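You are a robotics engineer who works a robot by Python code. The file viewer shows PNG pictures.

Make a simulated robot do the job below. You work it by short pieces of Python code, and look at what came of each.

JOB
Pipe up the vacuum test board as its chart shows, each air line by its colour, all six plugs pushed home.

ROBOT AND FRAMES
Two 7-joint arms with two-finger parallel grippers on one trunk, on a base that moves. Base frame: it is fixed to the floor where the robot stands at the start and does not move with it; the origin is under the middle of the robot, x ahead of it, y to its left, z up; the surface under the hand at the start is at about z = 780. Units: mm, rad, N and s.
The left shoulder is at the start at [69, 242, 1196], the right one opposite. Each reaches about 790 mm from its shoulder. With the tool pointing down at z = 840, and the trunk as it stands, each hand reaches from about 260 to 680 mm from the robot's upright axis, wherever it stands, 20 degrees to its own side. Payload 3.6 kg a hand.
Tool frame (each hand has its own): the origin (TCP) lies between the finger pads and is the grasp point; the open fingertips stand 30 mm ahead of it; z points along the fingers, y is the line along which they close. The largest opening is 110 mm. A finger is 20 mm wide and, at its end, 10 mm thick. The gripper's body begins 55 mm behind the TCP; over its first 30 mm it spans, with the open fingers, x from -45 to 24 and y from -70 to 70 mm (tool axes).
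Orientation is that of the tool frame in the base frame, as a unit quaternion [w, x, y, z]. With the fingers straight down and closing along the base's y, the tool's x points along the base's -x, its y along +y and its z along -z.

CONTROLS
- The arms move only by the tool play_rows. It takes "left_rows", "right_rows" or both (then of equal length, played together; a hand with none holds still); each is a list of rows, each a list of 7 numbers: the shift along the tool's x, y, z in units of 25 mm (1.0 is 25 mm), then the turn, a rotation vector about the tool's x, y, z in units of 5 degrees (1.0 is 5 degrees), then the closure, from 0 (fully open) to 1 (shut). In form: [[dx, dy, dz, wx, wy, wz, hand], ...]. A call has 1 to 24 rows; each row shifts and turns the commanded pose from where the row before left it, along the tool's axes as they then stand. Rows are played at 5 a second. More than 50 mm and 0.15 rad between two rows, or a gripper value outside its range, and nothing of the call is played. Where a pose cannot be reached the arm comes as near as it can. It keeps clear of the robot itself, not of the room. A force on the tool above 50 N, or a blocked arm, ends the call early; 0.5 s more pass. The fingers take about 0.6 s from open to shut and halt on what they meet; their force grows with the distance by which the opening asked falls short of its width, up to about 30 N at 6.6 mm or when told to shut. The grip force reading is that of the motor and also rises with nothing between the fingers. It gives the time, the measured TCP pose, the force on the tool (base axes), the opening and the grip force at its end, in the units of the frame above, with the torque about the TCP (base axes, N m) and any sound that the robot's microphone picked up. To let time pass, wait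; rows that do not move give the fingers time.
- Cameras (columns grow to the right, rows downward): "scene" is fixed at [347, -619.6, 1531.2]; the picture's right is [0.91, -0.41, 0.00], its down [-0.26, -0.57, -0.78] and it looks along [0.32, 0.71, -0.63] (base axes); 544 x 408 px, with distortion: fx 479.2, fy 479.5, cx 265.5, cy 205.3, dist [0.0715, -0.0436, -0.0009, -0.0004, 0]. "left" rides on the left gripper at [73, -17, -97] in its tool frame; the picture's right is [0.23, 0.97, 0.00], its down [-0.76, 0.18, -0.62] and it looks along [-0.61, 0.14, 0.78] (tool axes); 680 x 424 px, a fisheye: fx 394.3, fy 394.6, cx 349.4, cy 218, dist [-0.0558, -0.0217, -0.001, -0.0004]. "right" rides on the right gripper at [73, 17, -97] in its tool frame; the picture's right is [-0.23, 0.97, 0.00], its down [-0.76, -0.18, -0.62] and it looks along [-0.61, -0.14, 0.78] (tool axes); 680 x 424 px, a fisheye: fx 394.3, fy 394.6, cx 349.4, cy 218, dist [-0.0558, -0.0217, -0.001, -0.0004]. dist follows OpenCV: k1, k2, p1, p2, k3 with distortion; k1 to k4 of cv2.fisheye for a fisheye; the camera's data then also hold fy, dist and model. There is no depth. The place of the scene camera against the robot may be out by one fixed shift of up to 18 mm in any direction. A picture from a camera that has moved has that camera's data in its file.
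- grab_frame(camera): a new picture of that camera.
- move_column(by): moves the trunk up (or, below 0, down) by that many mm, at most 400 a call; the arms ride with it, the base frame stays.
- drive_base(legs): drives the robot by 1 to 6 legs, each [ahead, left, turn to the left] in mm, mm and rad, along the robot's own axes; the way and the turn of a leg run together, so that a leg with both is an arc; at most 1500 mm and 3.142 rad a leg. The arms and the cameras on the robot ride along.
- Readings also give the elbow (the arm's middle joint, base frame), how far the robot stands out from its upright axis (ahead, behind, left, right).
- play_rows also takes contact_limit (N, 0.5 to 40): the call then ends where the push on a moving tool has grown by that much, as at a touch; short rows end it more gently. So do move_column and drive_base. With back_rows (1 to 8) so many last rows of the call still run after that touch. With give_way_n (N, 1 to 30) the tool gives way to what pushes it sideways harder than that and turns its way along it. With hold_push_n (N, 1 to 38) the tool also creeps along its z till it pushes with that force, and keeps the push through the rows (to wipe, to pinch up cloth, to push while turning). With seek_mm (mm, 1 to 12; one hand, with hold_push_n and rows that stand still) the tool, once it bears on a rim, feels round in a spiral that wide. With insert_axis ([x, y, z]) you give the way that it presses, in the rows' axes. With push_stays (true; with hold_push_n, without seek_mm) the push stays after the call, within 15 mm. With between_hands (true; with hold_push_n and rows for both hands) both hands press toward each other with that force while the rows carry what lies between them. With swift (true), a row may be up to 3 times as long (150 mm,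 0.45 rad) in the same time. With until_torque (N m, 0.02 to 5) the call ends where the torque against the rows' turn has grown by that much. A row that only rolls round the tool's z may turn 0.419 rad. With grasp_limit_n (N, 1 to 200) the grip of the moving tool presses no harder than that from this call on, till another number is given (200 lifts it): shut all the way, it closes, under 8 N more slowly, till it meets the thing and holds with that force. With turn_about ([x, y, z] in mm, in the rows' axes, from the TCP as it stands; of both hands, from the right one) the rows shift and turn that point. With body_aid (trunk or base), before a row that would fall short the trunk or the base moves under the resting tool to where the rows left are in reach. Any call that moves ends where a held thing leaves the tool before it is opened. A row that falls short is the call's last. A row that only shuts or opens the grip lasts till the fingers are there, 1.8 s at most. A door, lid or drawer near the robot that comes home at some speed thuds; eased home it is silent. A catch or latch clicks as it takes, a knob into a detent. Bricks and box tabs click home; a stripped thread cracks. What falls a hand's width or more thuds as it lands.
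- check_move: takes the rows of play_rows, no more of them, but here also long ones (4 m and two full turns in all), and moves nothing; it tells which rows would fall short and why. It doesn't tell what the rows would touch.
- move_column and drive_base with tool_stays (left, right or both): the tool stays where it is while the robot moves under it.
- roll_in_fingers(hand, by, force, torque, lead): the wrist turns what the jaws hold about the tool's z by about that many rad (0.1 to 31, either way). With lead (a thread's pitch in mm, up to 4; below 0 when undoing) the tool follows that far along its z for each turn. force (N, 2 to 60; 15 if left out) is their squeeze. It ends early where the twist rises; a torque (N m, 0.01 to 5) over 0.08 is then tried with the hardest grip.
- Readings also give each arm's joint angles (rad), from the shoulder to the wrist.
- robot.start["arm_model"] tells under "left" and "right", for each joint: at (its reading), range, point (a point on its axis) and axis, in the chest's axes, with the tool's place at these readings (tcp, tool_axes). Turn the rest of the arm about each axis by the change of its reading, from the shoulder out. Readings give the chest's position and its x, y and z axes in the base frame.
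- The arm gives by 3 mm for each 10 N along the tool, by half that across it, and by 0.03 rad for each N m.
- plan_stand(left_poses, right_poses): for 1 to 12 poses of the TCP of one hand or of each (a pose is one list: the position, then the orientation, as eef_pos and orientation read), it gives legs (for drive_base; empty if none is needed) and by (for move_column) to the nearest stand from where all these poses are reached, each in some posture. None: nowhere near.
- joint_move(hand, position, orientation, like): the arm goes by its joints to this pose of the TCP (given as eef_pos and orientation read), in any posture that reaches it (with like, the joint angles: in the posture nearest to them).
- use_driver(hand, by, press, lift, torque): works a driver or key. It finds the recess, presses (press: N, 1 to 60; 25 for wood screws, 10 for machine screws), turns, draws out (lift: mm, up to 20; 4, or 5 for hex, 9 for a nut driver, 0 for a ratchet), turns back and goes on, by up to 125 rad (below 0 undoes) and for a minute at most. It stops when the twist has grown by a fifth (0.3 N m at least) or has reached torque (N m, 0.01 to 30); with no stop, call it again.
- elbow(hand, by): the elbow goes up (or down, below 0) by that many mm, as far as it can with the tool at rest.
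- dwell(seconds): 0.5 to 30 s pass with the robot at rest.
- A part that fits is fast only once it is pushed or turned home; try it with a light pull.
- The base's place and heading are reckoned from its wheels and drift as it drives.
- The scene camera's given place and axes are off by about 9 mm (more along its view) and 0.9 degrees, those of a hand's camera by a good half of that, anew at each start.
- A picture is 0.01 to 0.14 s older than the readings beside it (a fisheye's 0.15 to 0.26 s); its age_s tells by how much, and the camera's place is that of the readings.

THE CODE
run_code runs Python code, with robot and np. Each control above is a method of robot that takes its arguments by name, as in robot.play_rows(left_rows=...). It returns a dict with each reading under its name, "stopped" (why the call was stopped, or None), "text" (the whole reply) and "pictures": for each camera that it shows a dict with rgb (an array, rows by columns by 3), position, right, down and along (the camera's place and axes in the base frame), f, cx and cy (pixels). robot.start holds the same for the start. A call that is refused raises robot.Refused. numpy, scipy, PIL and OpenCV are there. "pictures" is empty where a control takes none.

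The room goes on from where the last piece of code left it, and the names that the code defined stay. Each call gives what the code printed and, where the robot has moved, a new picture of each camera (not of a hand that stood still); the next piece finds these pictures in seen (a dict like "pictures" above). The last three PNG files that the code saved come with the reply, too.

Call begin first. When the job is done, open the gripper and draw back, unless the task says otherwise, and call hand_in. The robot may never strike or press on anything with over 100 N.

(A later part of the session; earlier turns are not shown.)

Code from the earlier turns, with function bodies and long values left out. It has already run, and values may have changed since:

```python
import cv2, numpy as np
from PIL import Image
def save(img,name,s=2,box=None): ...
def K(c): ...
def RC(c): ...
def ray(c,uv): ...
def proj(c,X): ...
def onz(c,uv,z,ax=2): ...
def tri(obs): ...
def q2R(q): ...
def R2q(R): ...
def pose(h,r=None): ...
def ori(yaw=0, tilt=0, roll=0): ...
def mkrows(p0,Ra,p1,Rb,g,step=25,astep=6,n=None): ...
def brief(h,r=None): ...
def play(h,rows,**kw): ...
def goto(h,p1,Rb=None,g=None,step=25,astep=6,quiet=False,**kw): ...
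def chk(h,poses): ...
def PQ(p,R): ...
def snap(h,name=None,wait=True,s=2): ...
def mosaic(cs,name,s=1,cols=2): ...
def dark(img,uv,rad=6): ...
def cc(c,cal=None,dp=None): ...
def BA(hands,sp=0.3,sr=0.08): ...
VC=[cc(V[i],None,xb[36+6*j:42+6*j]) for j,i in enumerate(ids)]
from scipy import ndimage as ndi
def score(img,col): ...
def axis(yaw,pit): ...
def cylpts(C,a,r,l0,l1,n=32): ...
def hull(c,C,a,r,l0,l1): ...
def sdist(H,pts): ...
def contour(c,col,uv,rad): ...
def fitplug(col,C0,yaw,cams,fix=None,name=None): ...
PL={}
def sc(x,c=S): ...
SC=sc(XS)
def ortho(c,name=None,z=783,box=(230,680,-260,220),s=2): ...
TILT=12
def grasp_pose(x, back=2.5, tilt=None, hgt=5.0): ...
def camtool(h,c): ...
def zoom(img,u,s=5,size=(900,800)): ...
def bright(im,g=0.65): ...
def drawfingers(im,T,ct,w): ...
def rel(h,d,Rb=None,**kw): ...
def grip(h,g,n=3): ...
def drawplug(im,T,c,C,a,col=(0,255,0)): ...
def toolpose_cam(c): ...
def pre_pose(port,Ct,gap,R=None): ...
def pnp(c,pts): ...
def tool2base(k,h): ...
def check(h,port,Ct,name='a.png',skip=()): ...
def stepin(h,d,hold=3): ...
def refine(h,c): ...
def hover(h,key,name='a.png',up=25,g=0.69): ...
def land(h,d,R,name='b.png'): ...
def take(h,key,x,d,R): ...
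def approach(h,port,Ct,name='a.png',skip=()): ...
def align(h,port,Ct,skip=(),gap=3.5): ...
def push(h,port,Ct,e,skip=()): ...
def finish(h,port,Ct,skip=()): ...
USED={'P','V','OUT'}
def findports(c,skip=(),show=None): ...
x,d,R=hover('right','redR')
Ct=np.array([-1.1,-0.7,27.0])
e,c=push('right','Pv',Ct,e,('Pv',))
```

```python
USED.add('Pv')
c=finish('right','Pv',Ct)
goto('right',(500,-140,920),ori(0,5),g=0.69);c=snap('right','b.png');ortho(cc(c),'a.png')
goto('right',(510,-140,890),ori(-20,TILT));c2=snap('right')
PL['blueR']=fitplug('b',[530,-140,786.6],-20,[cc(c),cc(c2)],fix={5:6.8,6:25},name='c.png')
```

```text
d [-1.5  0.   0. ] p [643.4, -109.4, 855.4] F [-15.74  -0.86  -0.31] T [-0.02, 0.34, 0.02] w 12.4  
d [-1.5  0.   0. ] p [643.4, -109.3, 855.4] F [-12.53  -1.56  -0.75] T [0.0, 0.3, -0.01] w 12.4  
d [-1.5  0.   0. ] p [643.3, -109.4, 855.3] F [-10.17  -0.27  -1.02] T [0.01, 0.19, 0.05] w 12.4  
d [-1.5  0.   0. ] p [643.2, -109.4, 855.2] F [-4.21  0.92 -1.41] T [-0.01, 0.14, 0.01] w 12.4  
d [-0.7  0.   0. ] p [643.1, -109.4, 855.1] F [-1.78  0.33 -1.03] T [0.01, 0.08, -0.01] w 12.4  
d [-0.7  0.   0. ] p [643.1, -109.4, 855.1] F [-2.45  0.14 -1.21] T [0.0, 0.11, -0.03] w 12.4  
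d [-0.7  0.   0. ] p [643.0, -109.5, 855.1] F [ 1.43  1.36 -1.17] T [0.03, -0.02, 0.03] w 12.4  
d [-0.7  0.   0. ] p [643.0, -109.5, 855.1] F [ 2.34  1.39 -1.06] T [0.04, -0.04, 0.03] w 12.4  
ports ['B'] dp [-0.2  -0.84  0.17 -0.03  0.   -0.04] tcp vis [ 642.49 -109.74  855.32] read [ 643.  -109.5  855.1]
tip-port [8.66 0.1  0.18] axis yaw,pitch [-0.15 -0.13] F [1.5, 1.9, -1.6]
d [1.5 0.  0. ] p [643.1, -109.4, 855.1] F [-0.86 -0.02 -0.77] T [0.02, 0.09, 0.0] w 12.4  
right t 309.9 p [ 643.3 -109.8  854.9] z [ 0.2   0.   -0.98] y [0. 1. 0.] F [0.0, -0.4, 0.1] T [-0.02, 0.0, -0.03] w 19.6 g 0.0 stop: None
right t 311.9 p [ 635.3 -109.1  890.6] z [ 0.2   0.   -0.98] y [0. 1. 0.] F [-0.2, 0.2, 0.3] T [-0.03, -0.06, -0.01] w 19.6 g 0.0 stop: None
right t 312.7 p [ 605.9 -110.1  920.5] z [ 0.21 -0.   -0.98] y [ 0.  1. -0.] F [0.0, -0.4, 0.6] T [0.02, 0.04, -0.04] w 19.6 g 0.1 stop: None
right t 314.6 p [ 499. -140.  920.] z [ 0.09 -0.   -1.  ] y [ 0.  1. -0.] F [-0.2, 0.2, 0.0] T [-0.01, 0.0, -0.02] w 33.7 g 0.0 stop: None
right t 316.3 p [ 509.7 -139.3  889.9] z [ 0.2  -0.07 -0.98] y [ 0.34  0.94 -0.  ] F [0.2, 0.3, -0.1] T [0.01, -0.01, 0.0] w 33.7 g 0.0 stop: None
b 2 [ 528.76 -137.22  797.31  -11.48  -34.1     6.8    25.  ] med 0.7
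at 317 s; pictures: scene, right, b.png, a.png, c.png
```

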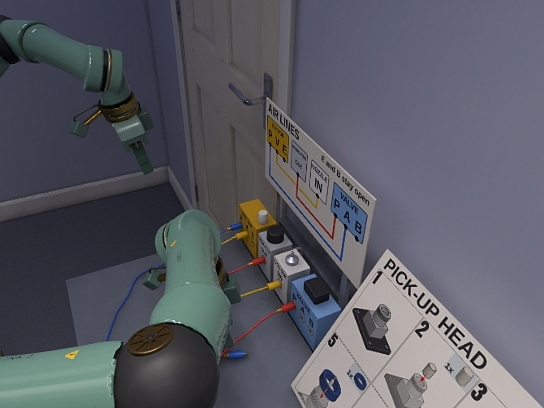

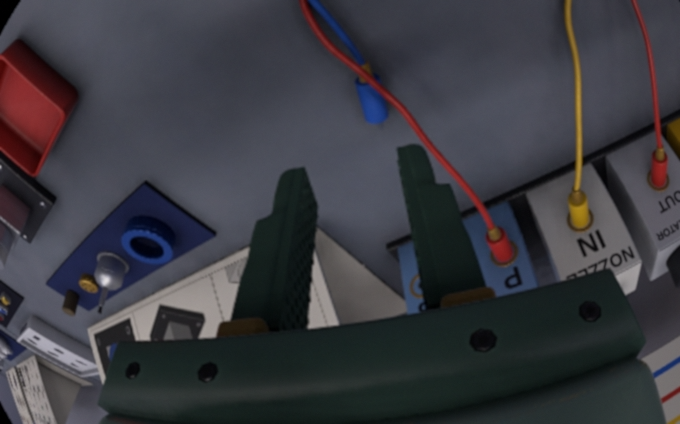

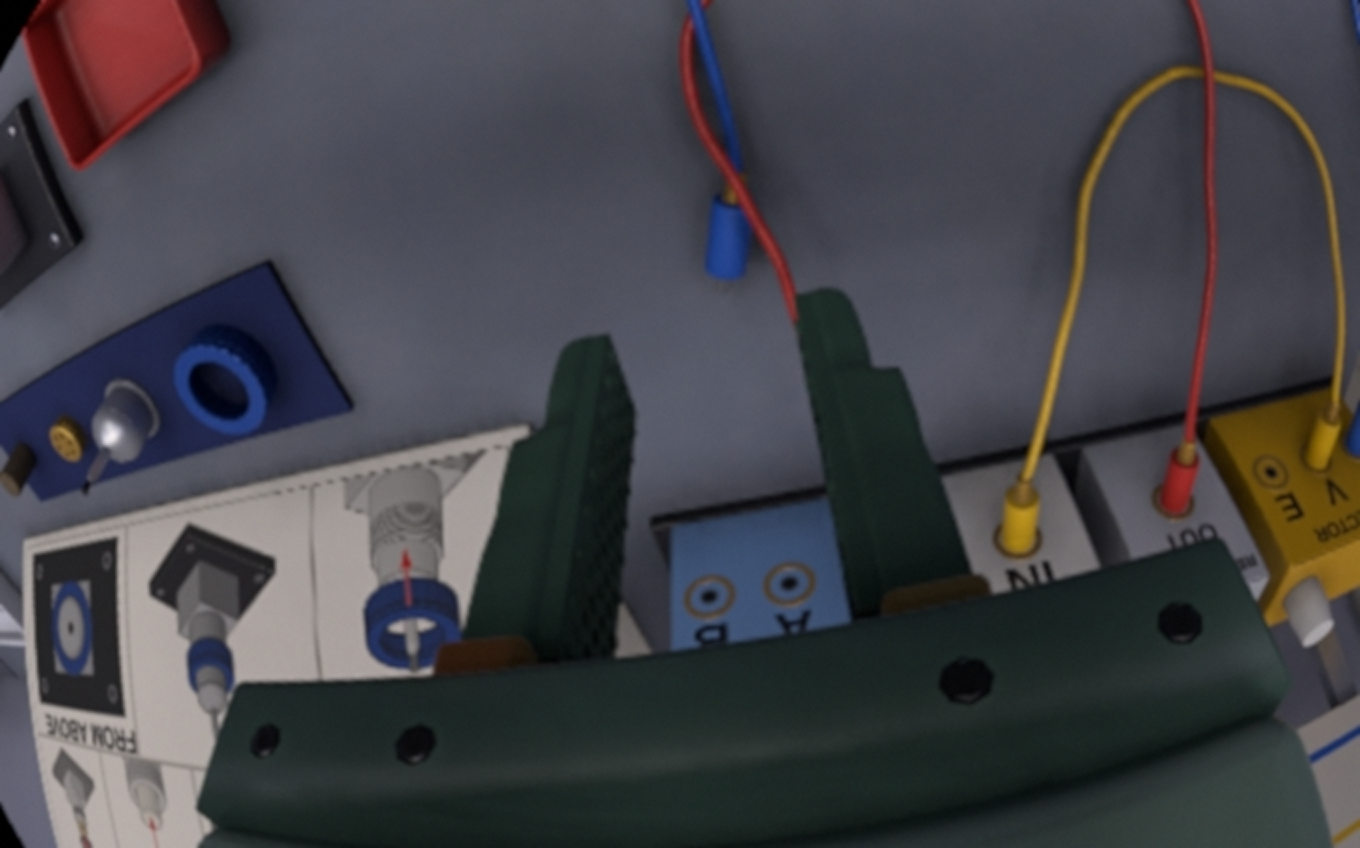

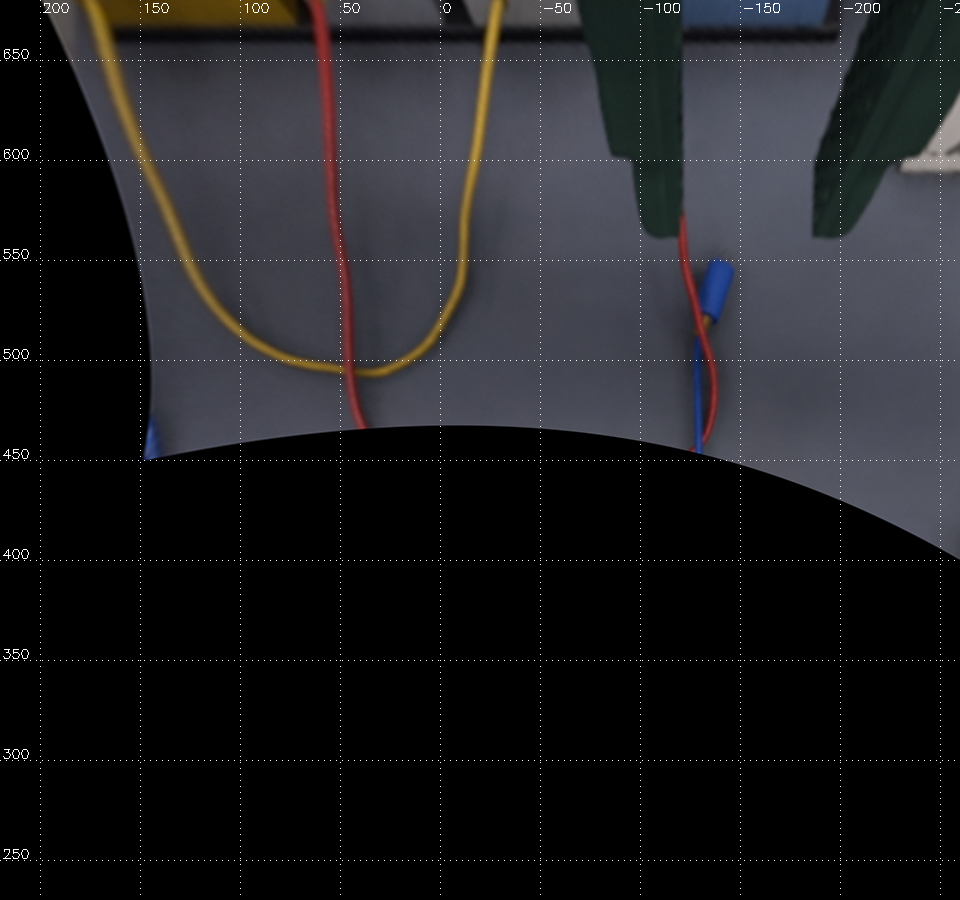

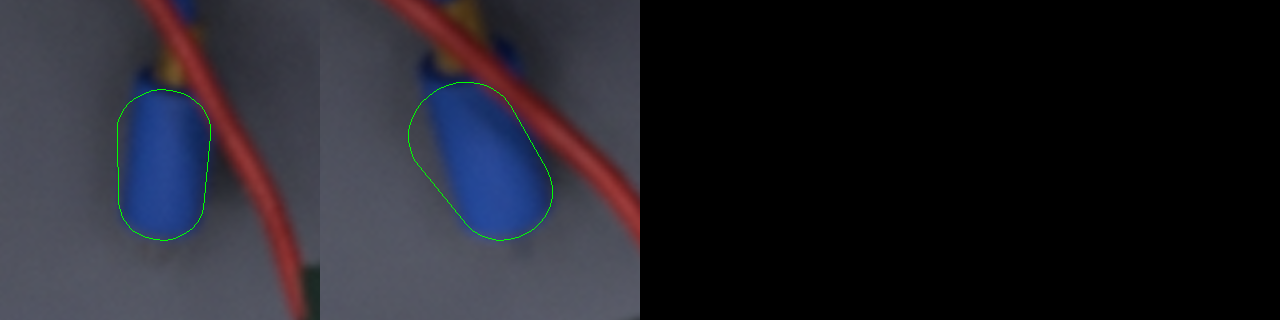

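```python
ca,cb=c,c2
goto('right',(530,-140,865),ori(25,TILT));c3=snap('right','a.png')
goto('right',(535,-140,855),ori(-18,TILT));c4=snap('right','b.png')
cams=[refine('right',k) for k in(ca,cb,c3,c4)]
# carve red hose
xs=np.arange(470,625,10.);out=[]
sm=[cv2.GaussianBlur(np.clip(score(k['rgb'],'r'),0,60).astype(np.float32),(0,0),2.0) for k in cams]
for xx in xs:
    Y,Z=np.meshgrid(np.arange(-150,-95,0.5),np.arange(780,835,0.5));X=np.stack([np.full(Y.size,xx),Y.ravel(),Z.ravel()],1)
    t=sum(ndi.map_coordinates(s,proj(k,X)[:,::-1].T,order=1) for s,k in zip(sm,cams));i=t.argmax();print(X[i],round(float(t[i])))
PL['blueR']=fitplug('b',[533,-137,786.6],-18,cams,fix={2:786.6,4:0,5:6.8,6:25},name='c.png')
```

```text
right t 318.7 p [ 528.6 -139.2  863.6] z [ 0.19  0.09 -0.98] y [-0.43  0.9  -0.  ] F [-0.1, 0.4, 0.3] T [0.0, -0.01, 0.02] w 33.7 g 0.1 stop: None
right t 321.3 p [ 534.5 -140.2  855.3] z [ 0.2  -0.06 -0.98] y [0.32 0.95 0.01] F [-0.6, -0.1, -0.4] T [0.02, 0.01, 0.0] w 33.7 g 0.1 stop: None
[ 470.  -135.5  790.5] 110
[ 480.  -137.   788.5] 222
[ 490. -136.  793.] 222
[ 500.  -133.5  794.5] 220
[ 510.  -130.   797.5] 230
[ 520.  -127.   801.5] 217
[ 530. -124.  804.] 220
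[ 540.  -122.   807.5] 214
[ 550.  -121.5  807.5] 185
[ 560.  -123.5  795. ] 138
[ 570.  -117.   816.5] 156
[ 580.  -113.5  824.5] 128
[ 590.  -112.5  823.5] 168
[ 600. -111.  826.] 171
[ 610. -110.  827.] 166
[ 620. -110.  831.] 166
b 4 [ 532.1  -136.71  786.6   -19.41    0.      6.8    25.  ] med 1.08
at 322 s; pictures: scene, right, a.png, b.png, c.png
```

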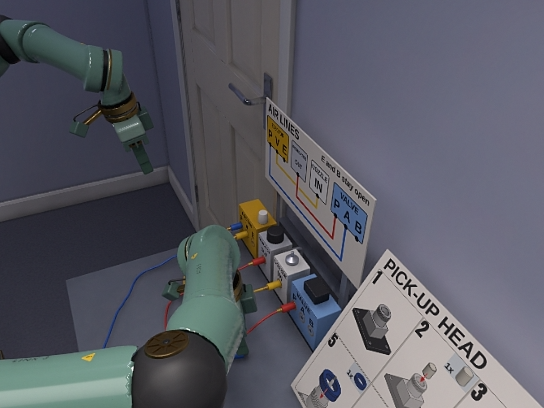

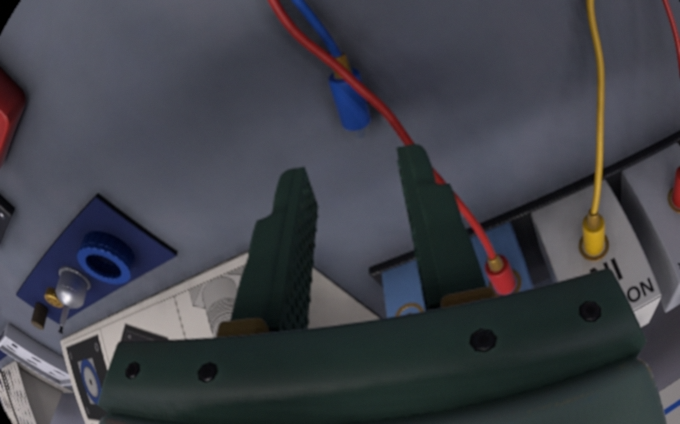

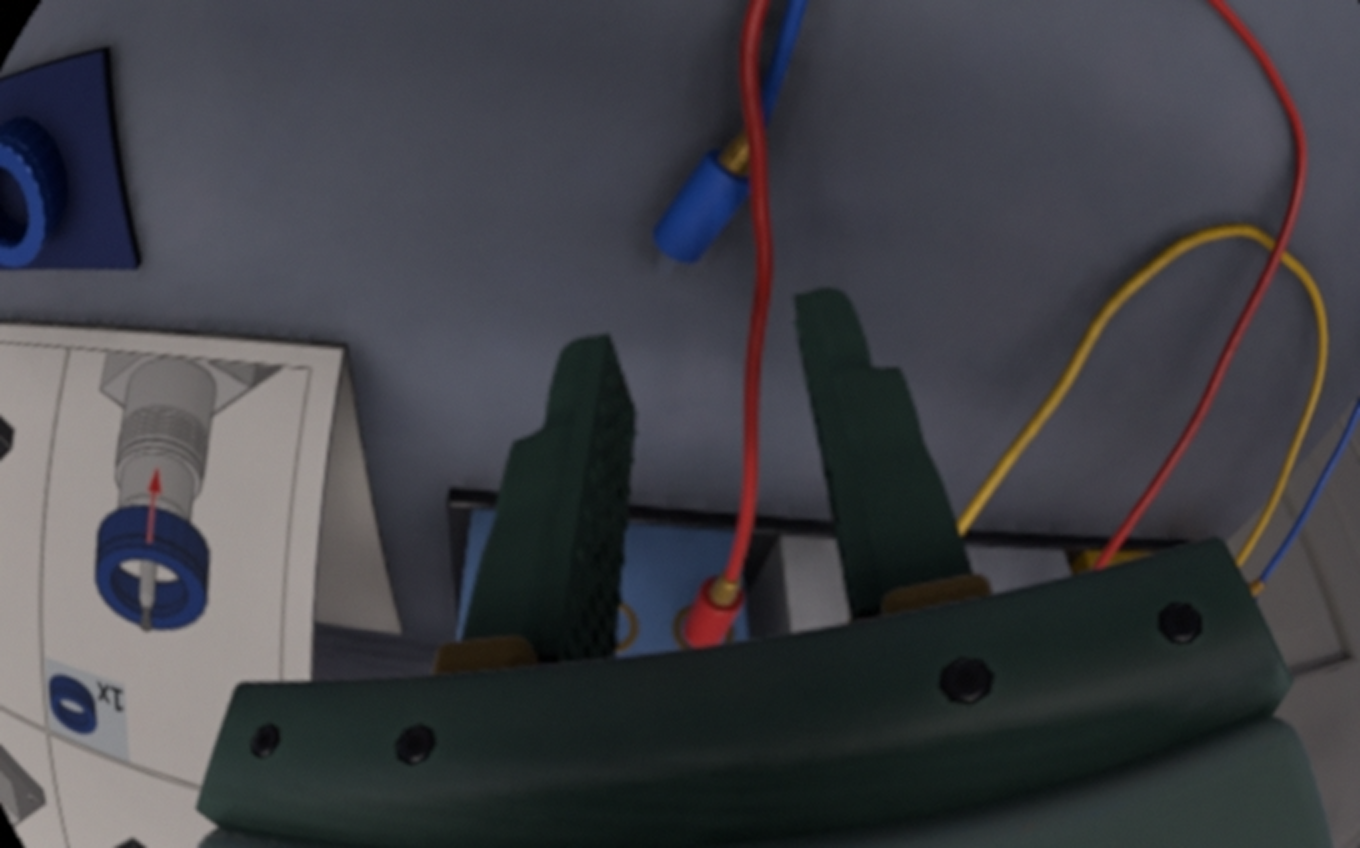

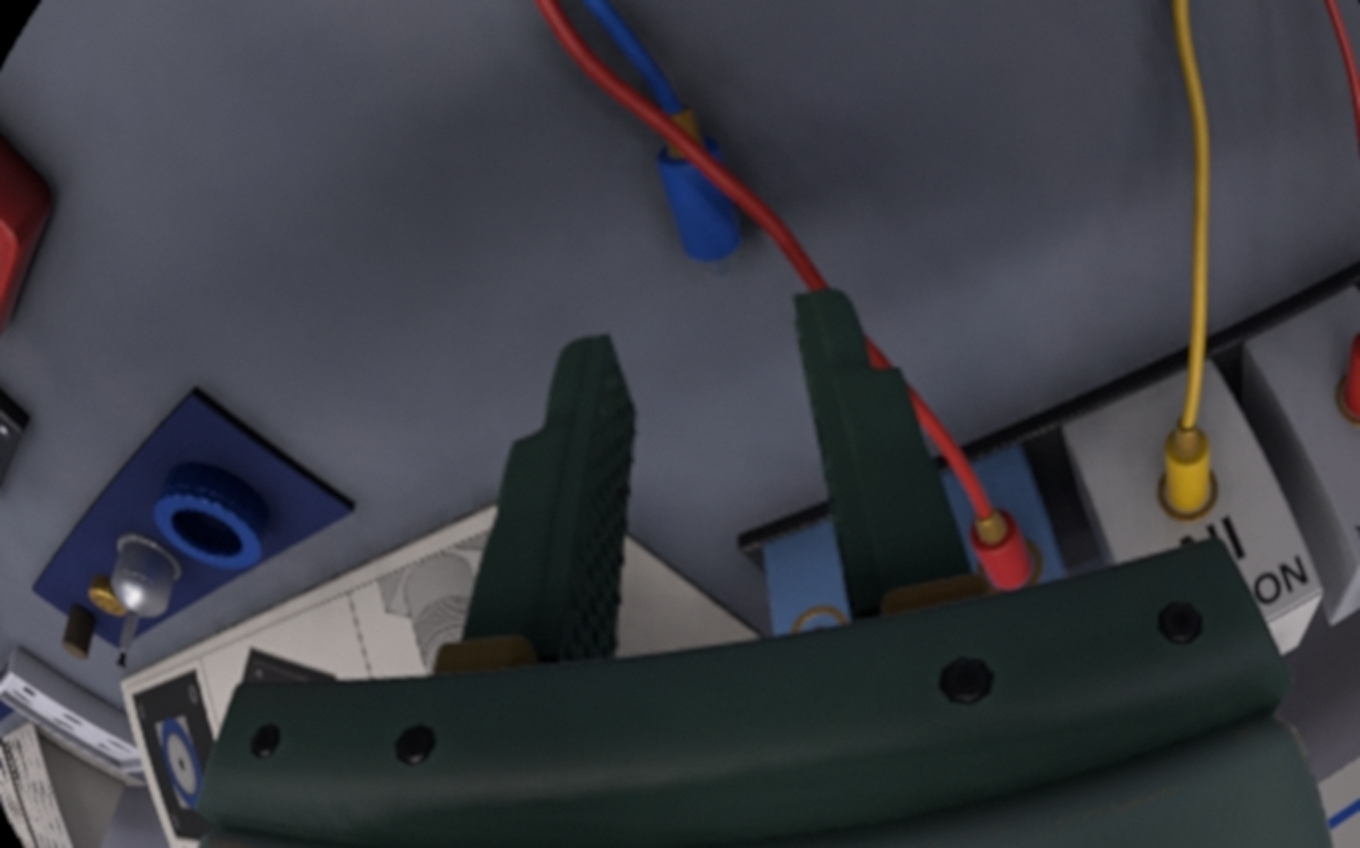

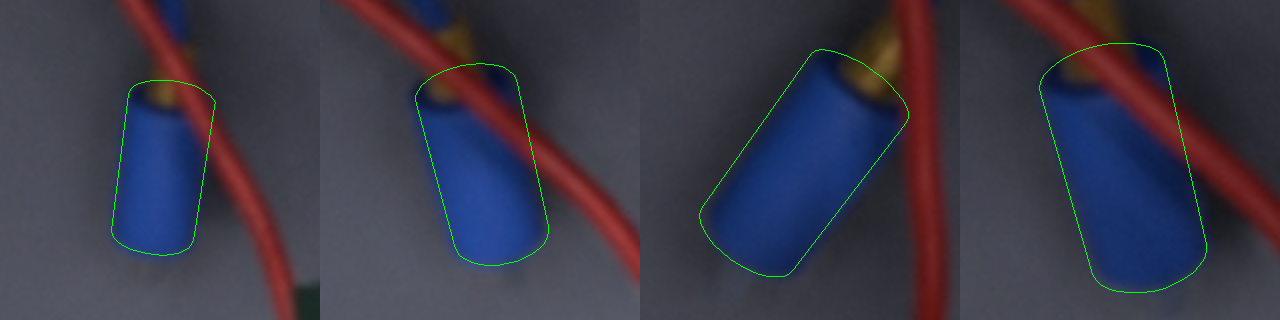

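```python
x=PL['blueR'].copy();a=axis(x[3],0);n=np.array([-a[1],a[0],0])
p,R=grasp_pose(x,back=-35)
goto('right',p-5*n+[0,0,55],R,g=1-21/110)
goto('right',p-5*n+[0,0,4],R,step=6,contact_limit=4)
c=snap('right','a.png');k=refine('right',c);pt,Rt=tool2base(k,'right');print(pt-p)
x2=fitplug('b',x[:3],x[3],[k],fix={2:786.6,4:0,5:6.8,6:25})
im,T=zoom(bright(c['rgb']),(350,120),4);drawplug(im,T,k,x[:3],a);Image.fromarray(im).save('b.png')
```

```text
right t 322.7 p [ 558.  -150.8  865.8] z [ 0.19 -0.06 -0.98] y [0.33 0.94 0.01] F [0.7, -0.1, 0.0] T [0.0, 0.0, 0.0] w 20.7 g 0.0 stop: None
right t 325.1 p [ 558.9 -152.6  815.1] z [ 0.19 -0.08 -0.98] y [ 0.34  0.94 -0.01] F [0.5, -0.7, -0.9] T [0.05, -0.01, -0.03] w 20.7 g 0.3 stop: None
[-0.19 -5.83  4.29]
b 1 [ 532.57 -137.11  786.6   -19.04    0.      6.8    25.  ] med 0.36
at 326 s; pictures: scene, right, a.png, b.png
```

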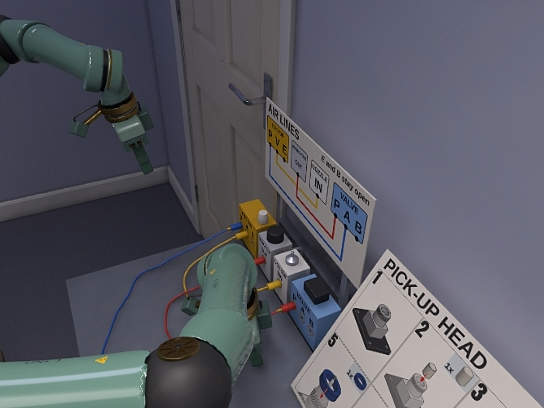

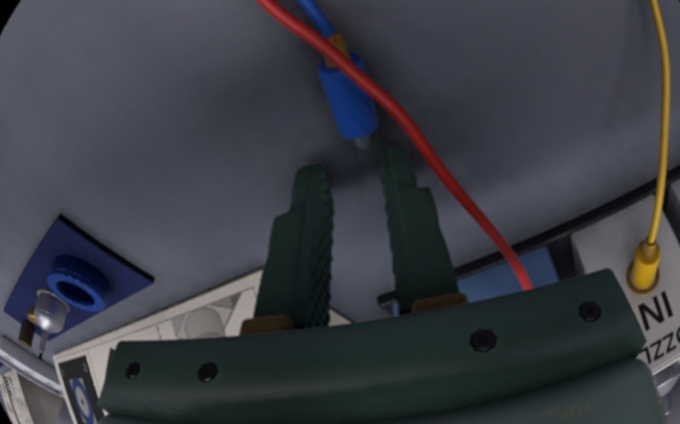

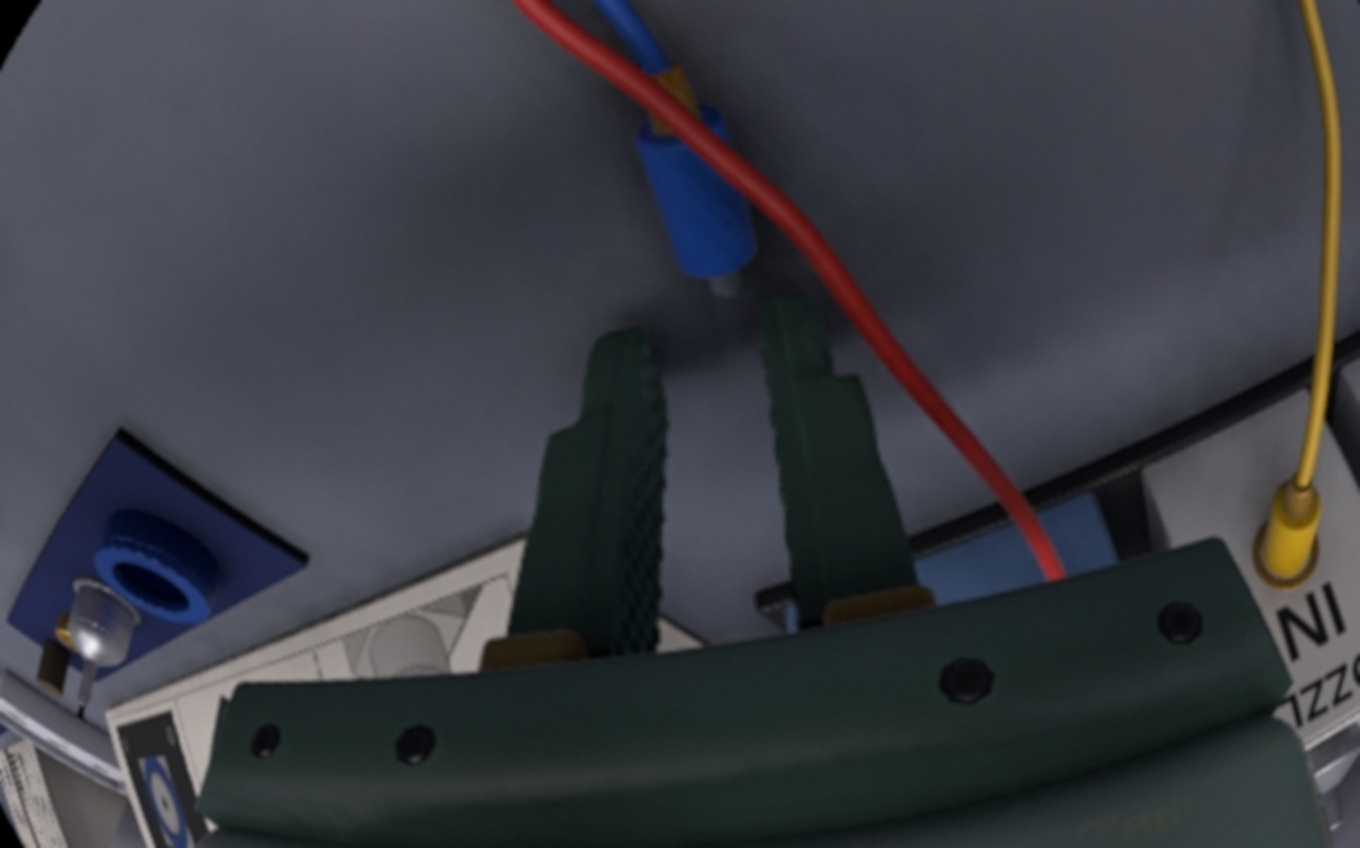

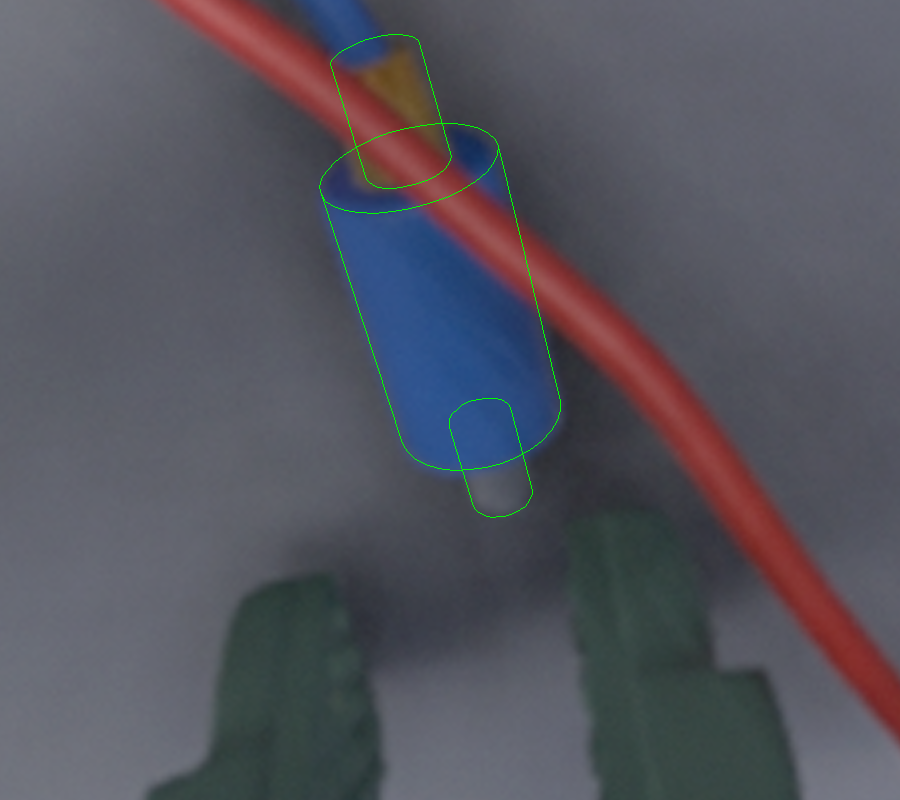

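```python
x=x2.copy();a=axis(x[3],0);n=np.array([-a[1],a[0],0])
p,R=grasp_pose(x,back=-30);d=p+0.6*n+[0,0,1.7]-pt;rel('right',d,R,step=3,contact_limit=4)
c=snap('right');k=refine('right',c);pt,Rt=tool2base(k,'right');print('off',(pt-p)@a,(pt-p)@n,(pt-p)[2])
r=rel('right',-19*a,step=2,contact_limit=4)
c=snap('right','a.png');im,T=zoom(bright(c['rgb']),(360,160),4);Image.fromarray(im).save('b.png')
```

```text
right t 326.8 p [ 554.  -143.1  813.5] z [ 0.2  -0.07 -0.98] y [ 0.33  0.94 -0.  ] F [0.4, 0.2, -1.0] T [-0.01, 0.0, -0.02] w 20.7 g 0.1 stop: None
off -2.975669758325509 1.3478242008313 1.5624577988133979
right t 329.6 p [ 536.9 -138.   812.8] z [ 0.2  -0.07 -0.98] y [0.32 0.95 0.  ] F [0.8, -1.4, -0.3] T [0.01, 0.01, 0.02] w 20.7 g 0.0 stop: None
at 330 s; pictures: scene, right, a.png, b.png
```

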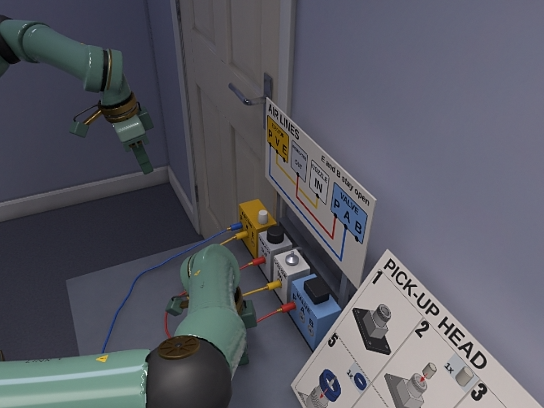

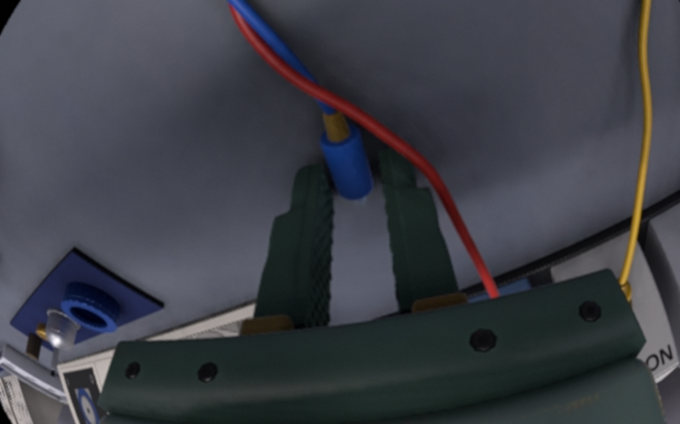

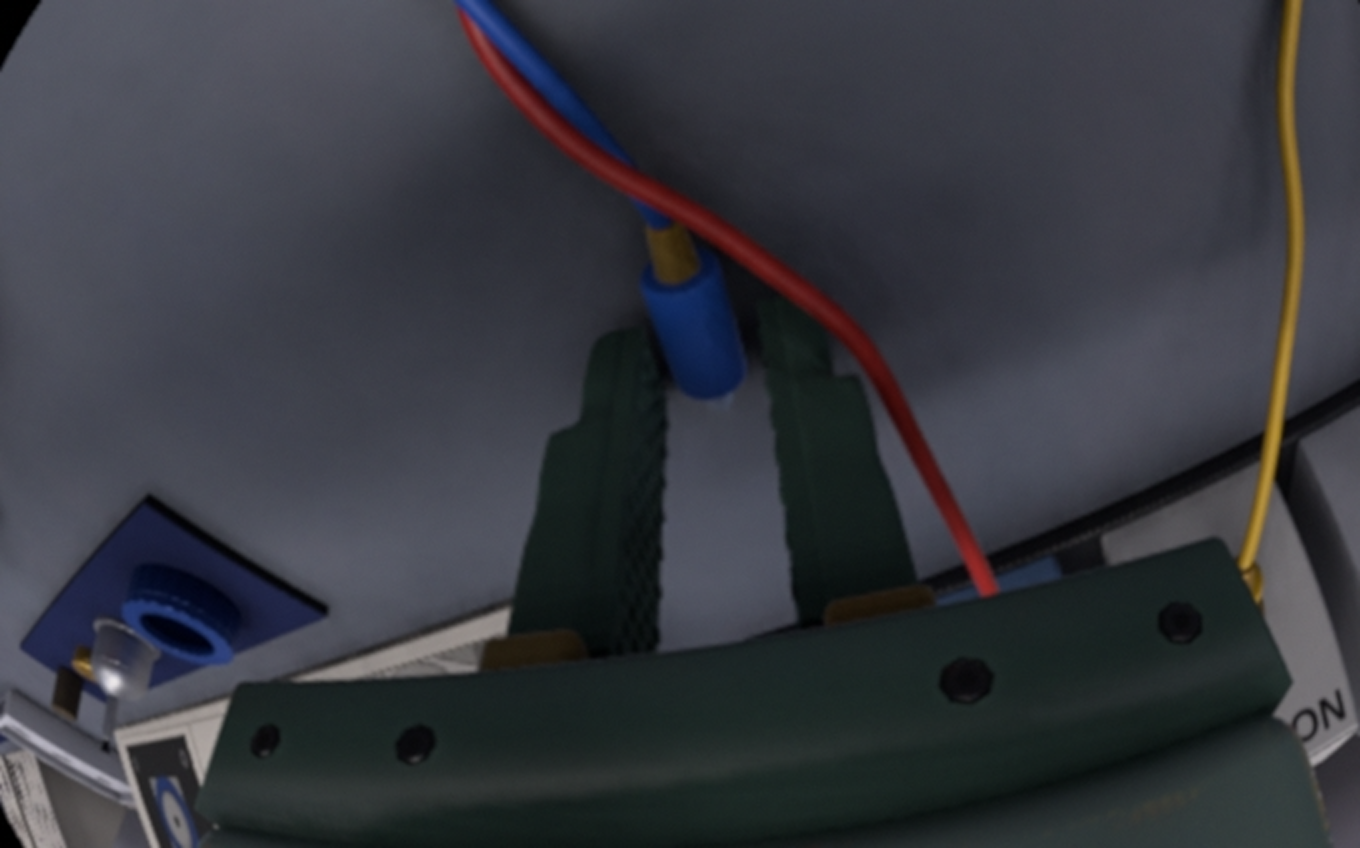

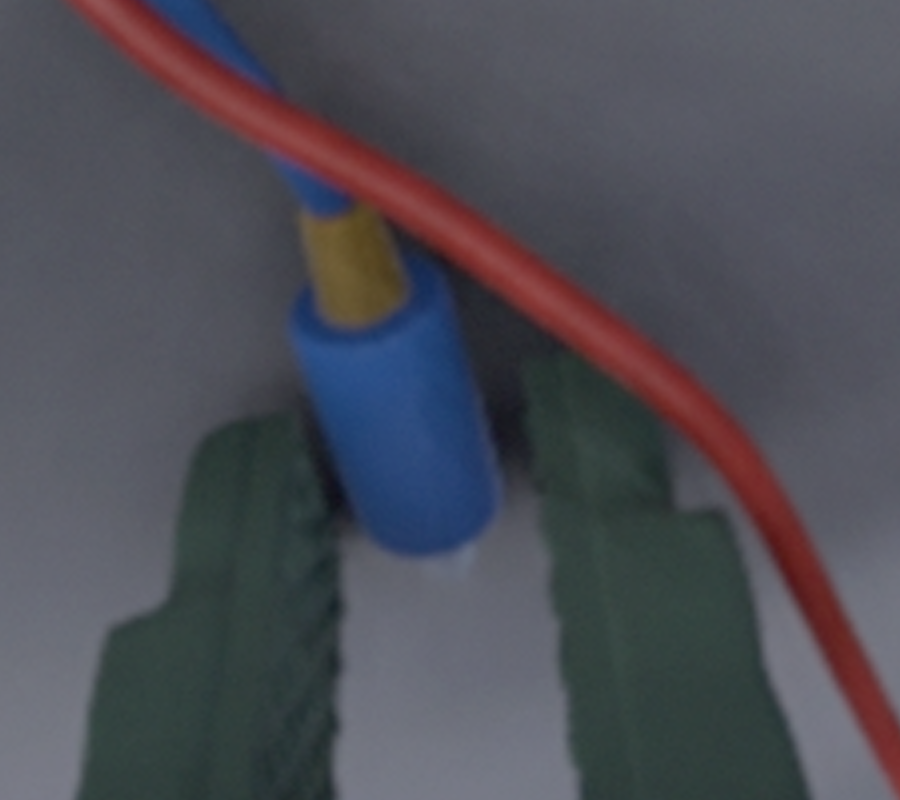

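```python
grip('right',1.0)
rel('right',[0,0,3],step=3)
r=rel('right',30*a-8*n,ori(-12,TILT),step=3,contact_limit=5)
r=rel('right',[0,0,-7],step=1,contact_limit=3)
rel('right',[0,0,0.7],quiet=True)
grip('right',1-22/110)
c=snap('right','a.png');k=refine('right',c);pt,Rt=tool2base(k,'right')
G=pt+Rt@np.array([10,0,25]);x=fitplug('b',G,-12,[k],fix={2:786.6,4:0,5:6.8,6:25})
print('in tool',Rt.T@(x[:3]-pt),pt)
im,T=zoom(bright(c['rgb']),(360,160),4);drawplug(im,T,k,x[:3],axis(x[3],0));Image.fromarray(im).save('b.png')
```

```text
right t 331.1 p [ 536.1 -137.9  813.3] z [ 0.2  -0.07 -0.98] y [0.32 0.95 0.  ] F [0.4, -1.8, 0.8] T [0.01, -0.01, 0.03] w 12.9 g 30.1 stop: None
right t 331.7 p [ 535.6 -137.4  816.6] z [ 0.2  -0.07 -0.98] y [0.32 0.95 0.  ] F [0.9, -0.4, 0.0] T [-0.03, 0.0, -0.02] w 12.9 g 30.1 stop: None
right t 334.4 p [ 561.7 -155.5  816.5] z [ 0.2  -0.05 -0.98] y [ 0.21  0.98 -0.  ] F [-1.2, -0.7, -0.1] T [-0.02, 0.01, -0.01] w 12.9 g 29.4 stop: None
right t 336.0 p [ 562.6 -155.2  812.5] z [ 0.2  -0.05 -0.98] y [ 0.21  0.98 -0.  ] F [-0.3, -0.4, 1.6] T [0.02, 0.02, -0.04] w 12.9 g 29.7 stop: stopped in row 5 (right hand): the force on the tool changed by as much as was asked; the commanded pose now lies on the row's line, as far along as the tool got
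right t 337.5 p [ 563.5 -155.3  813.1] z [ 0.2  -0.05 -0.98] y [ 0.21  0.98 -0.  ] F [-0.3, 0.7, 0.8] T [0.01, 0.01, -0.01] w 21.6 g 0.0 stop: None
b 1 [ 558.37 -151.7   786.6    -9.66    0.      6.8    25.  ] med 0.38
in tool [11.04  2.27 25.62] [ 563.32 -155.01  813.95]
at 338 s; pictures: scene, right, a.png, b.png
```

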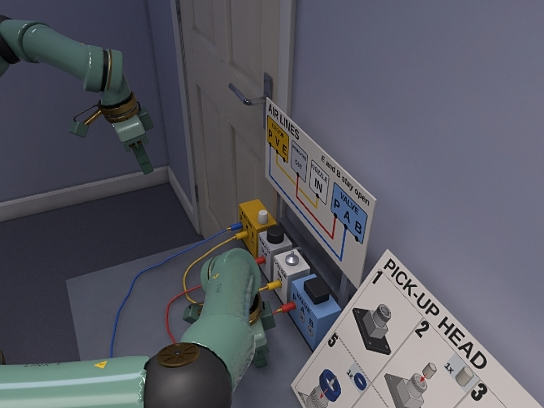

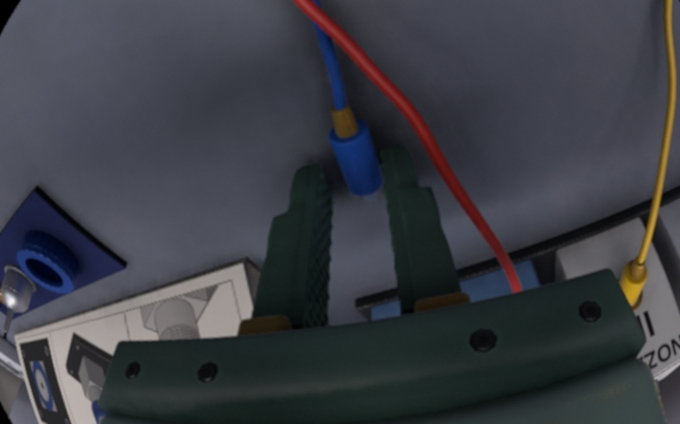

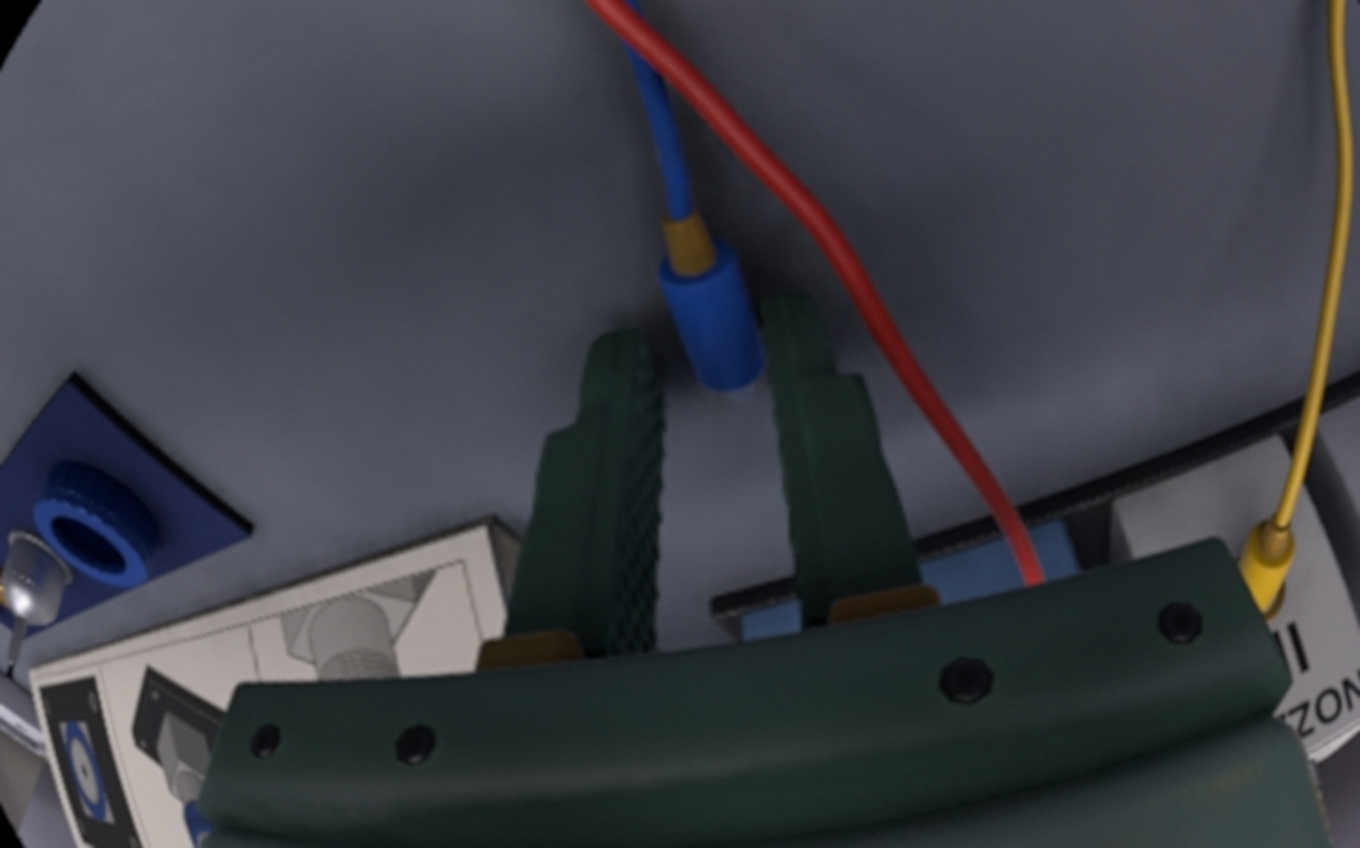

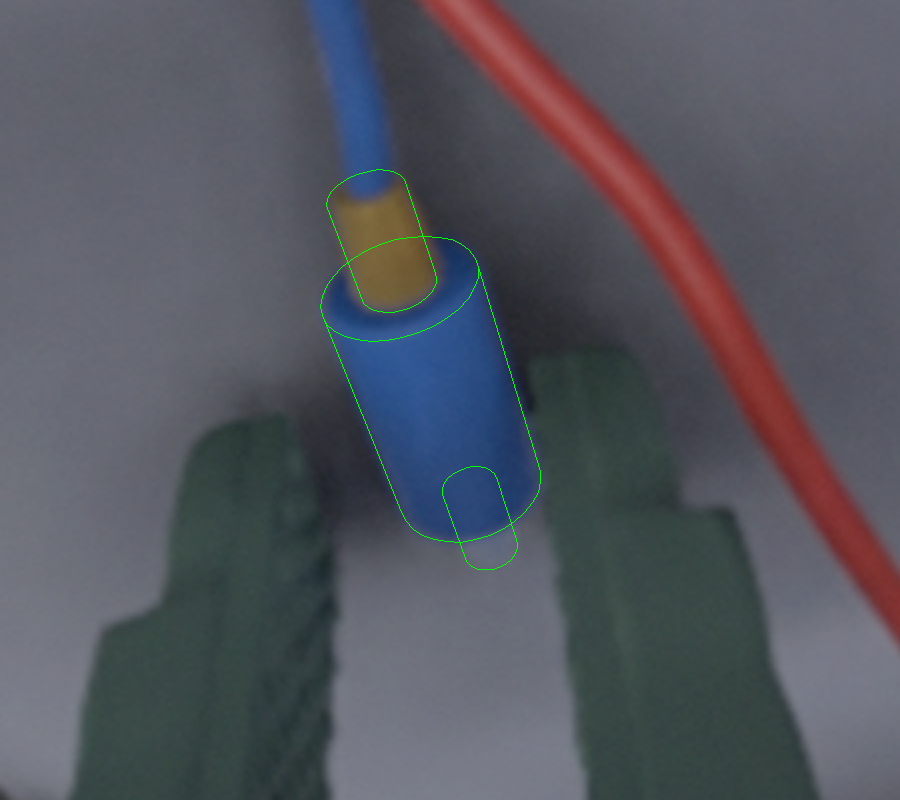

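```python
a=axis(-11,0);n=np.array([-a[1],a[0],0])
rel('right',2.5*n+[0,0,1],ori(-10.5,TILT),step=2)
rel('right',-13*a,step=2,contact_limit=4)
rel('right',[0,0,-6],step=1,contact_limit=3)
c=snap('right');k=refine('right',c);pt,Rt=tool2base(k,'right')
xt=fitplug('b',x[:3],-10,[k],fix={2:786.6,4:0,5:6.8,6:25});C=Rt.T@(xt[:3]-pt);print('in tool',C,pt)
im,T=zoom(bright(c['rgb']),(360,160),4);drawplug(im,T,k,xt[:3],axis(xt[3],0));Image.fromarray(im).save('b.png')
```

```text
right t 338.9 p [ 563.6 -153.2  815.1] z [ 0.2  -0.04 -0.98] y [0.18 0.98 0.  ] F [-0.1, -0.4, 0.3] T [-0.01, 0.0, 0.03] w 21.6 g 0.1 stop: None
right t 340.6 p [ 549.5 -150.   814.7] z [ 0.2  -0.04 -0.98] y [0.18 0.98 0.  ] F [0.0, 0.4, 0.1] T [-0.01, -0.01, 0.01] w 21.6 g 0.1 stop: None
right t 342.3 p [ 550.2 -151.1  811.1] z [ 0.2  -0.04 -0.98] y [0.18 0.98 0.  ] F [-0.6, 0.8, 1.8] T [0.01, 0.04, -0.01] w 21.5 g 0.0 stop: stopped in row 6 (right hand): the force on the tool changed by as much as was asked; the commanded pose now lies on the row's line, as far along as the tool got
b 1 [ 557.66 -151.79  786.6    -9.1     0.      6.8    25.  ] med 0.36
in tool [-2.24  0.55 26.51] [ 550.03 -151.01  812.08]
at 343 s; pictures: scene, right, b.png
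```

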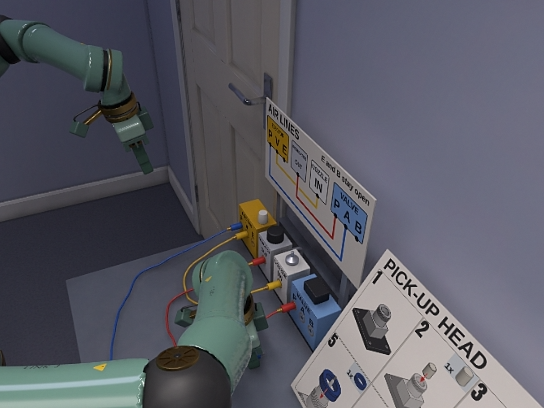

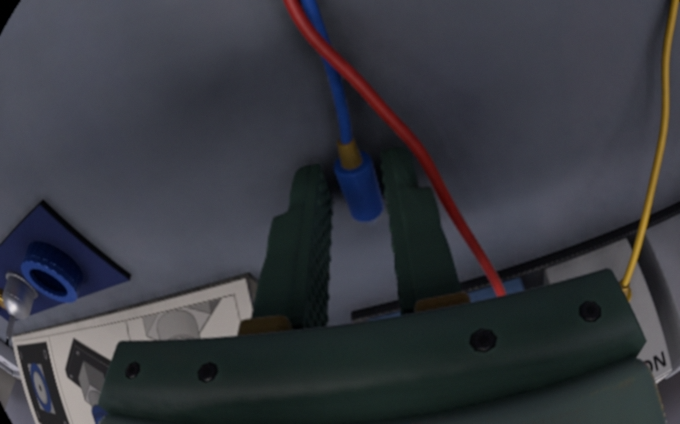

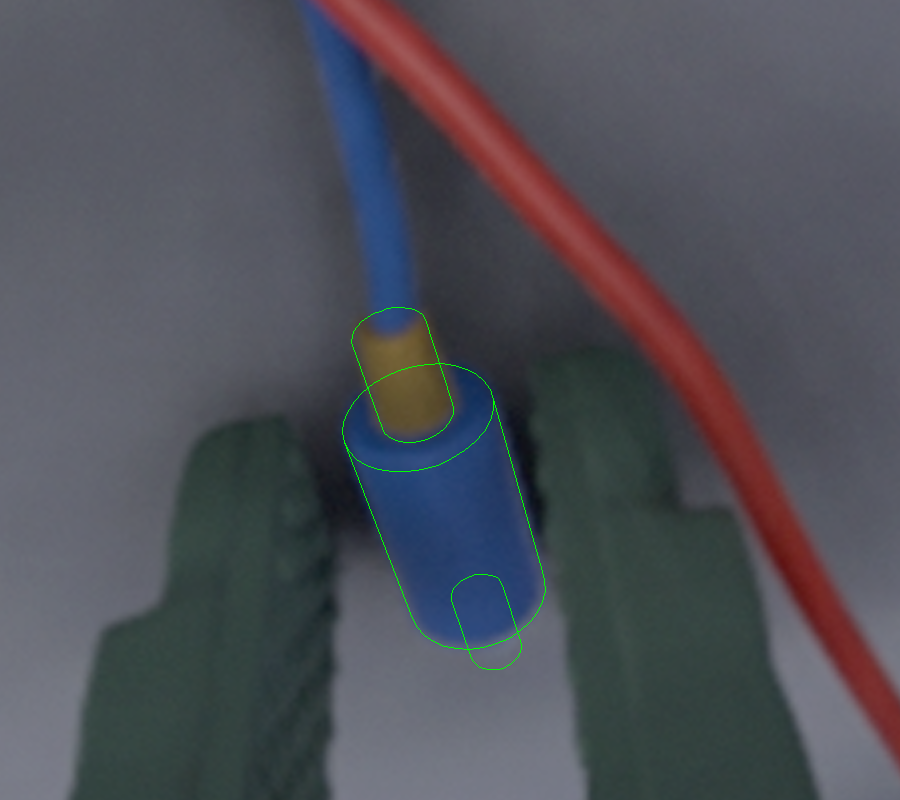

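```python
def plane(c,u1,u2):
    nn=np.cross(ray(c,u1),ray(c,u2));nn/=np.linalg.norm(nn);return nn,nn@c['position']
pls=[plane(VC[0],(439/2,307/2),(482/2,668/2)),plane(VC[3],(75,11),(28,320)),plane(SC,(291,384),(388,250))]
for z in(780,900,950,1030):
    A=np.array([p_[0][:2] for p_ in pls]);b=np.array([p_[1]-p_[0][2]*z for p_ in pls]);s=np.linalg.lstsq(A,b,rcond=None);print(z,s[0],s[1])
rel('right',[0,0,0.7],quiet=True);grip('right',1.0)
Ct=np.array([C[0]+0.2,-0.7,27.0])
rel('right',[12,-2,10],step=4,contact_limit=6)
p,R=pre_pose('A',Ct,35);goto('right',p+[0,-4,0],R,step=4,astep=2,contact_limit=6)
c=snap('right','b.png')
```

```text
780 [ 593.54 -230.16] [0.18]
900 [ 661.78 -231.95] [1.72]
950 [ 690.22 -232.7 ] [2.83]
1030 [ 735.71 -233.89] [5.17]
right t 344.1 p [ 548.9 -150.2  812.8] z [ 0.2  -0.04 -0.98] y [0.18 0.98 0.  ] F [-0.2, -0.4, -0.4] T [0.01, -0.03, 0.01] w 12.2 g 30.5 stop: None
right t 345.4 p [ 563.  -152.6  822.3] z [ 0.2  -0.04 -0.98] y [0.18 0.98 0.  ] F [0.3, 0.1, -1.3] T [0.01, -0.04, 0.0] w 12.3 g 30.1 stop: None
right t 348.4 p [ 596.5 -144.9  854.7] z [ 0.21  0.   -0.98] y [0. 1. 0.] F [0.1, 0.6, -0.8] T [0.01, 0.01, -0.01] w 12.3 g 29.4 stop: None
at 349 s; pictures: scene, right, b.png
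```

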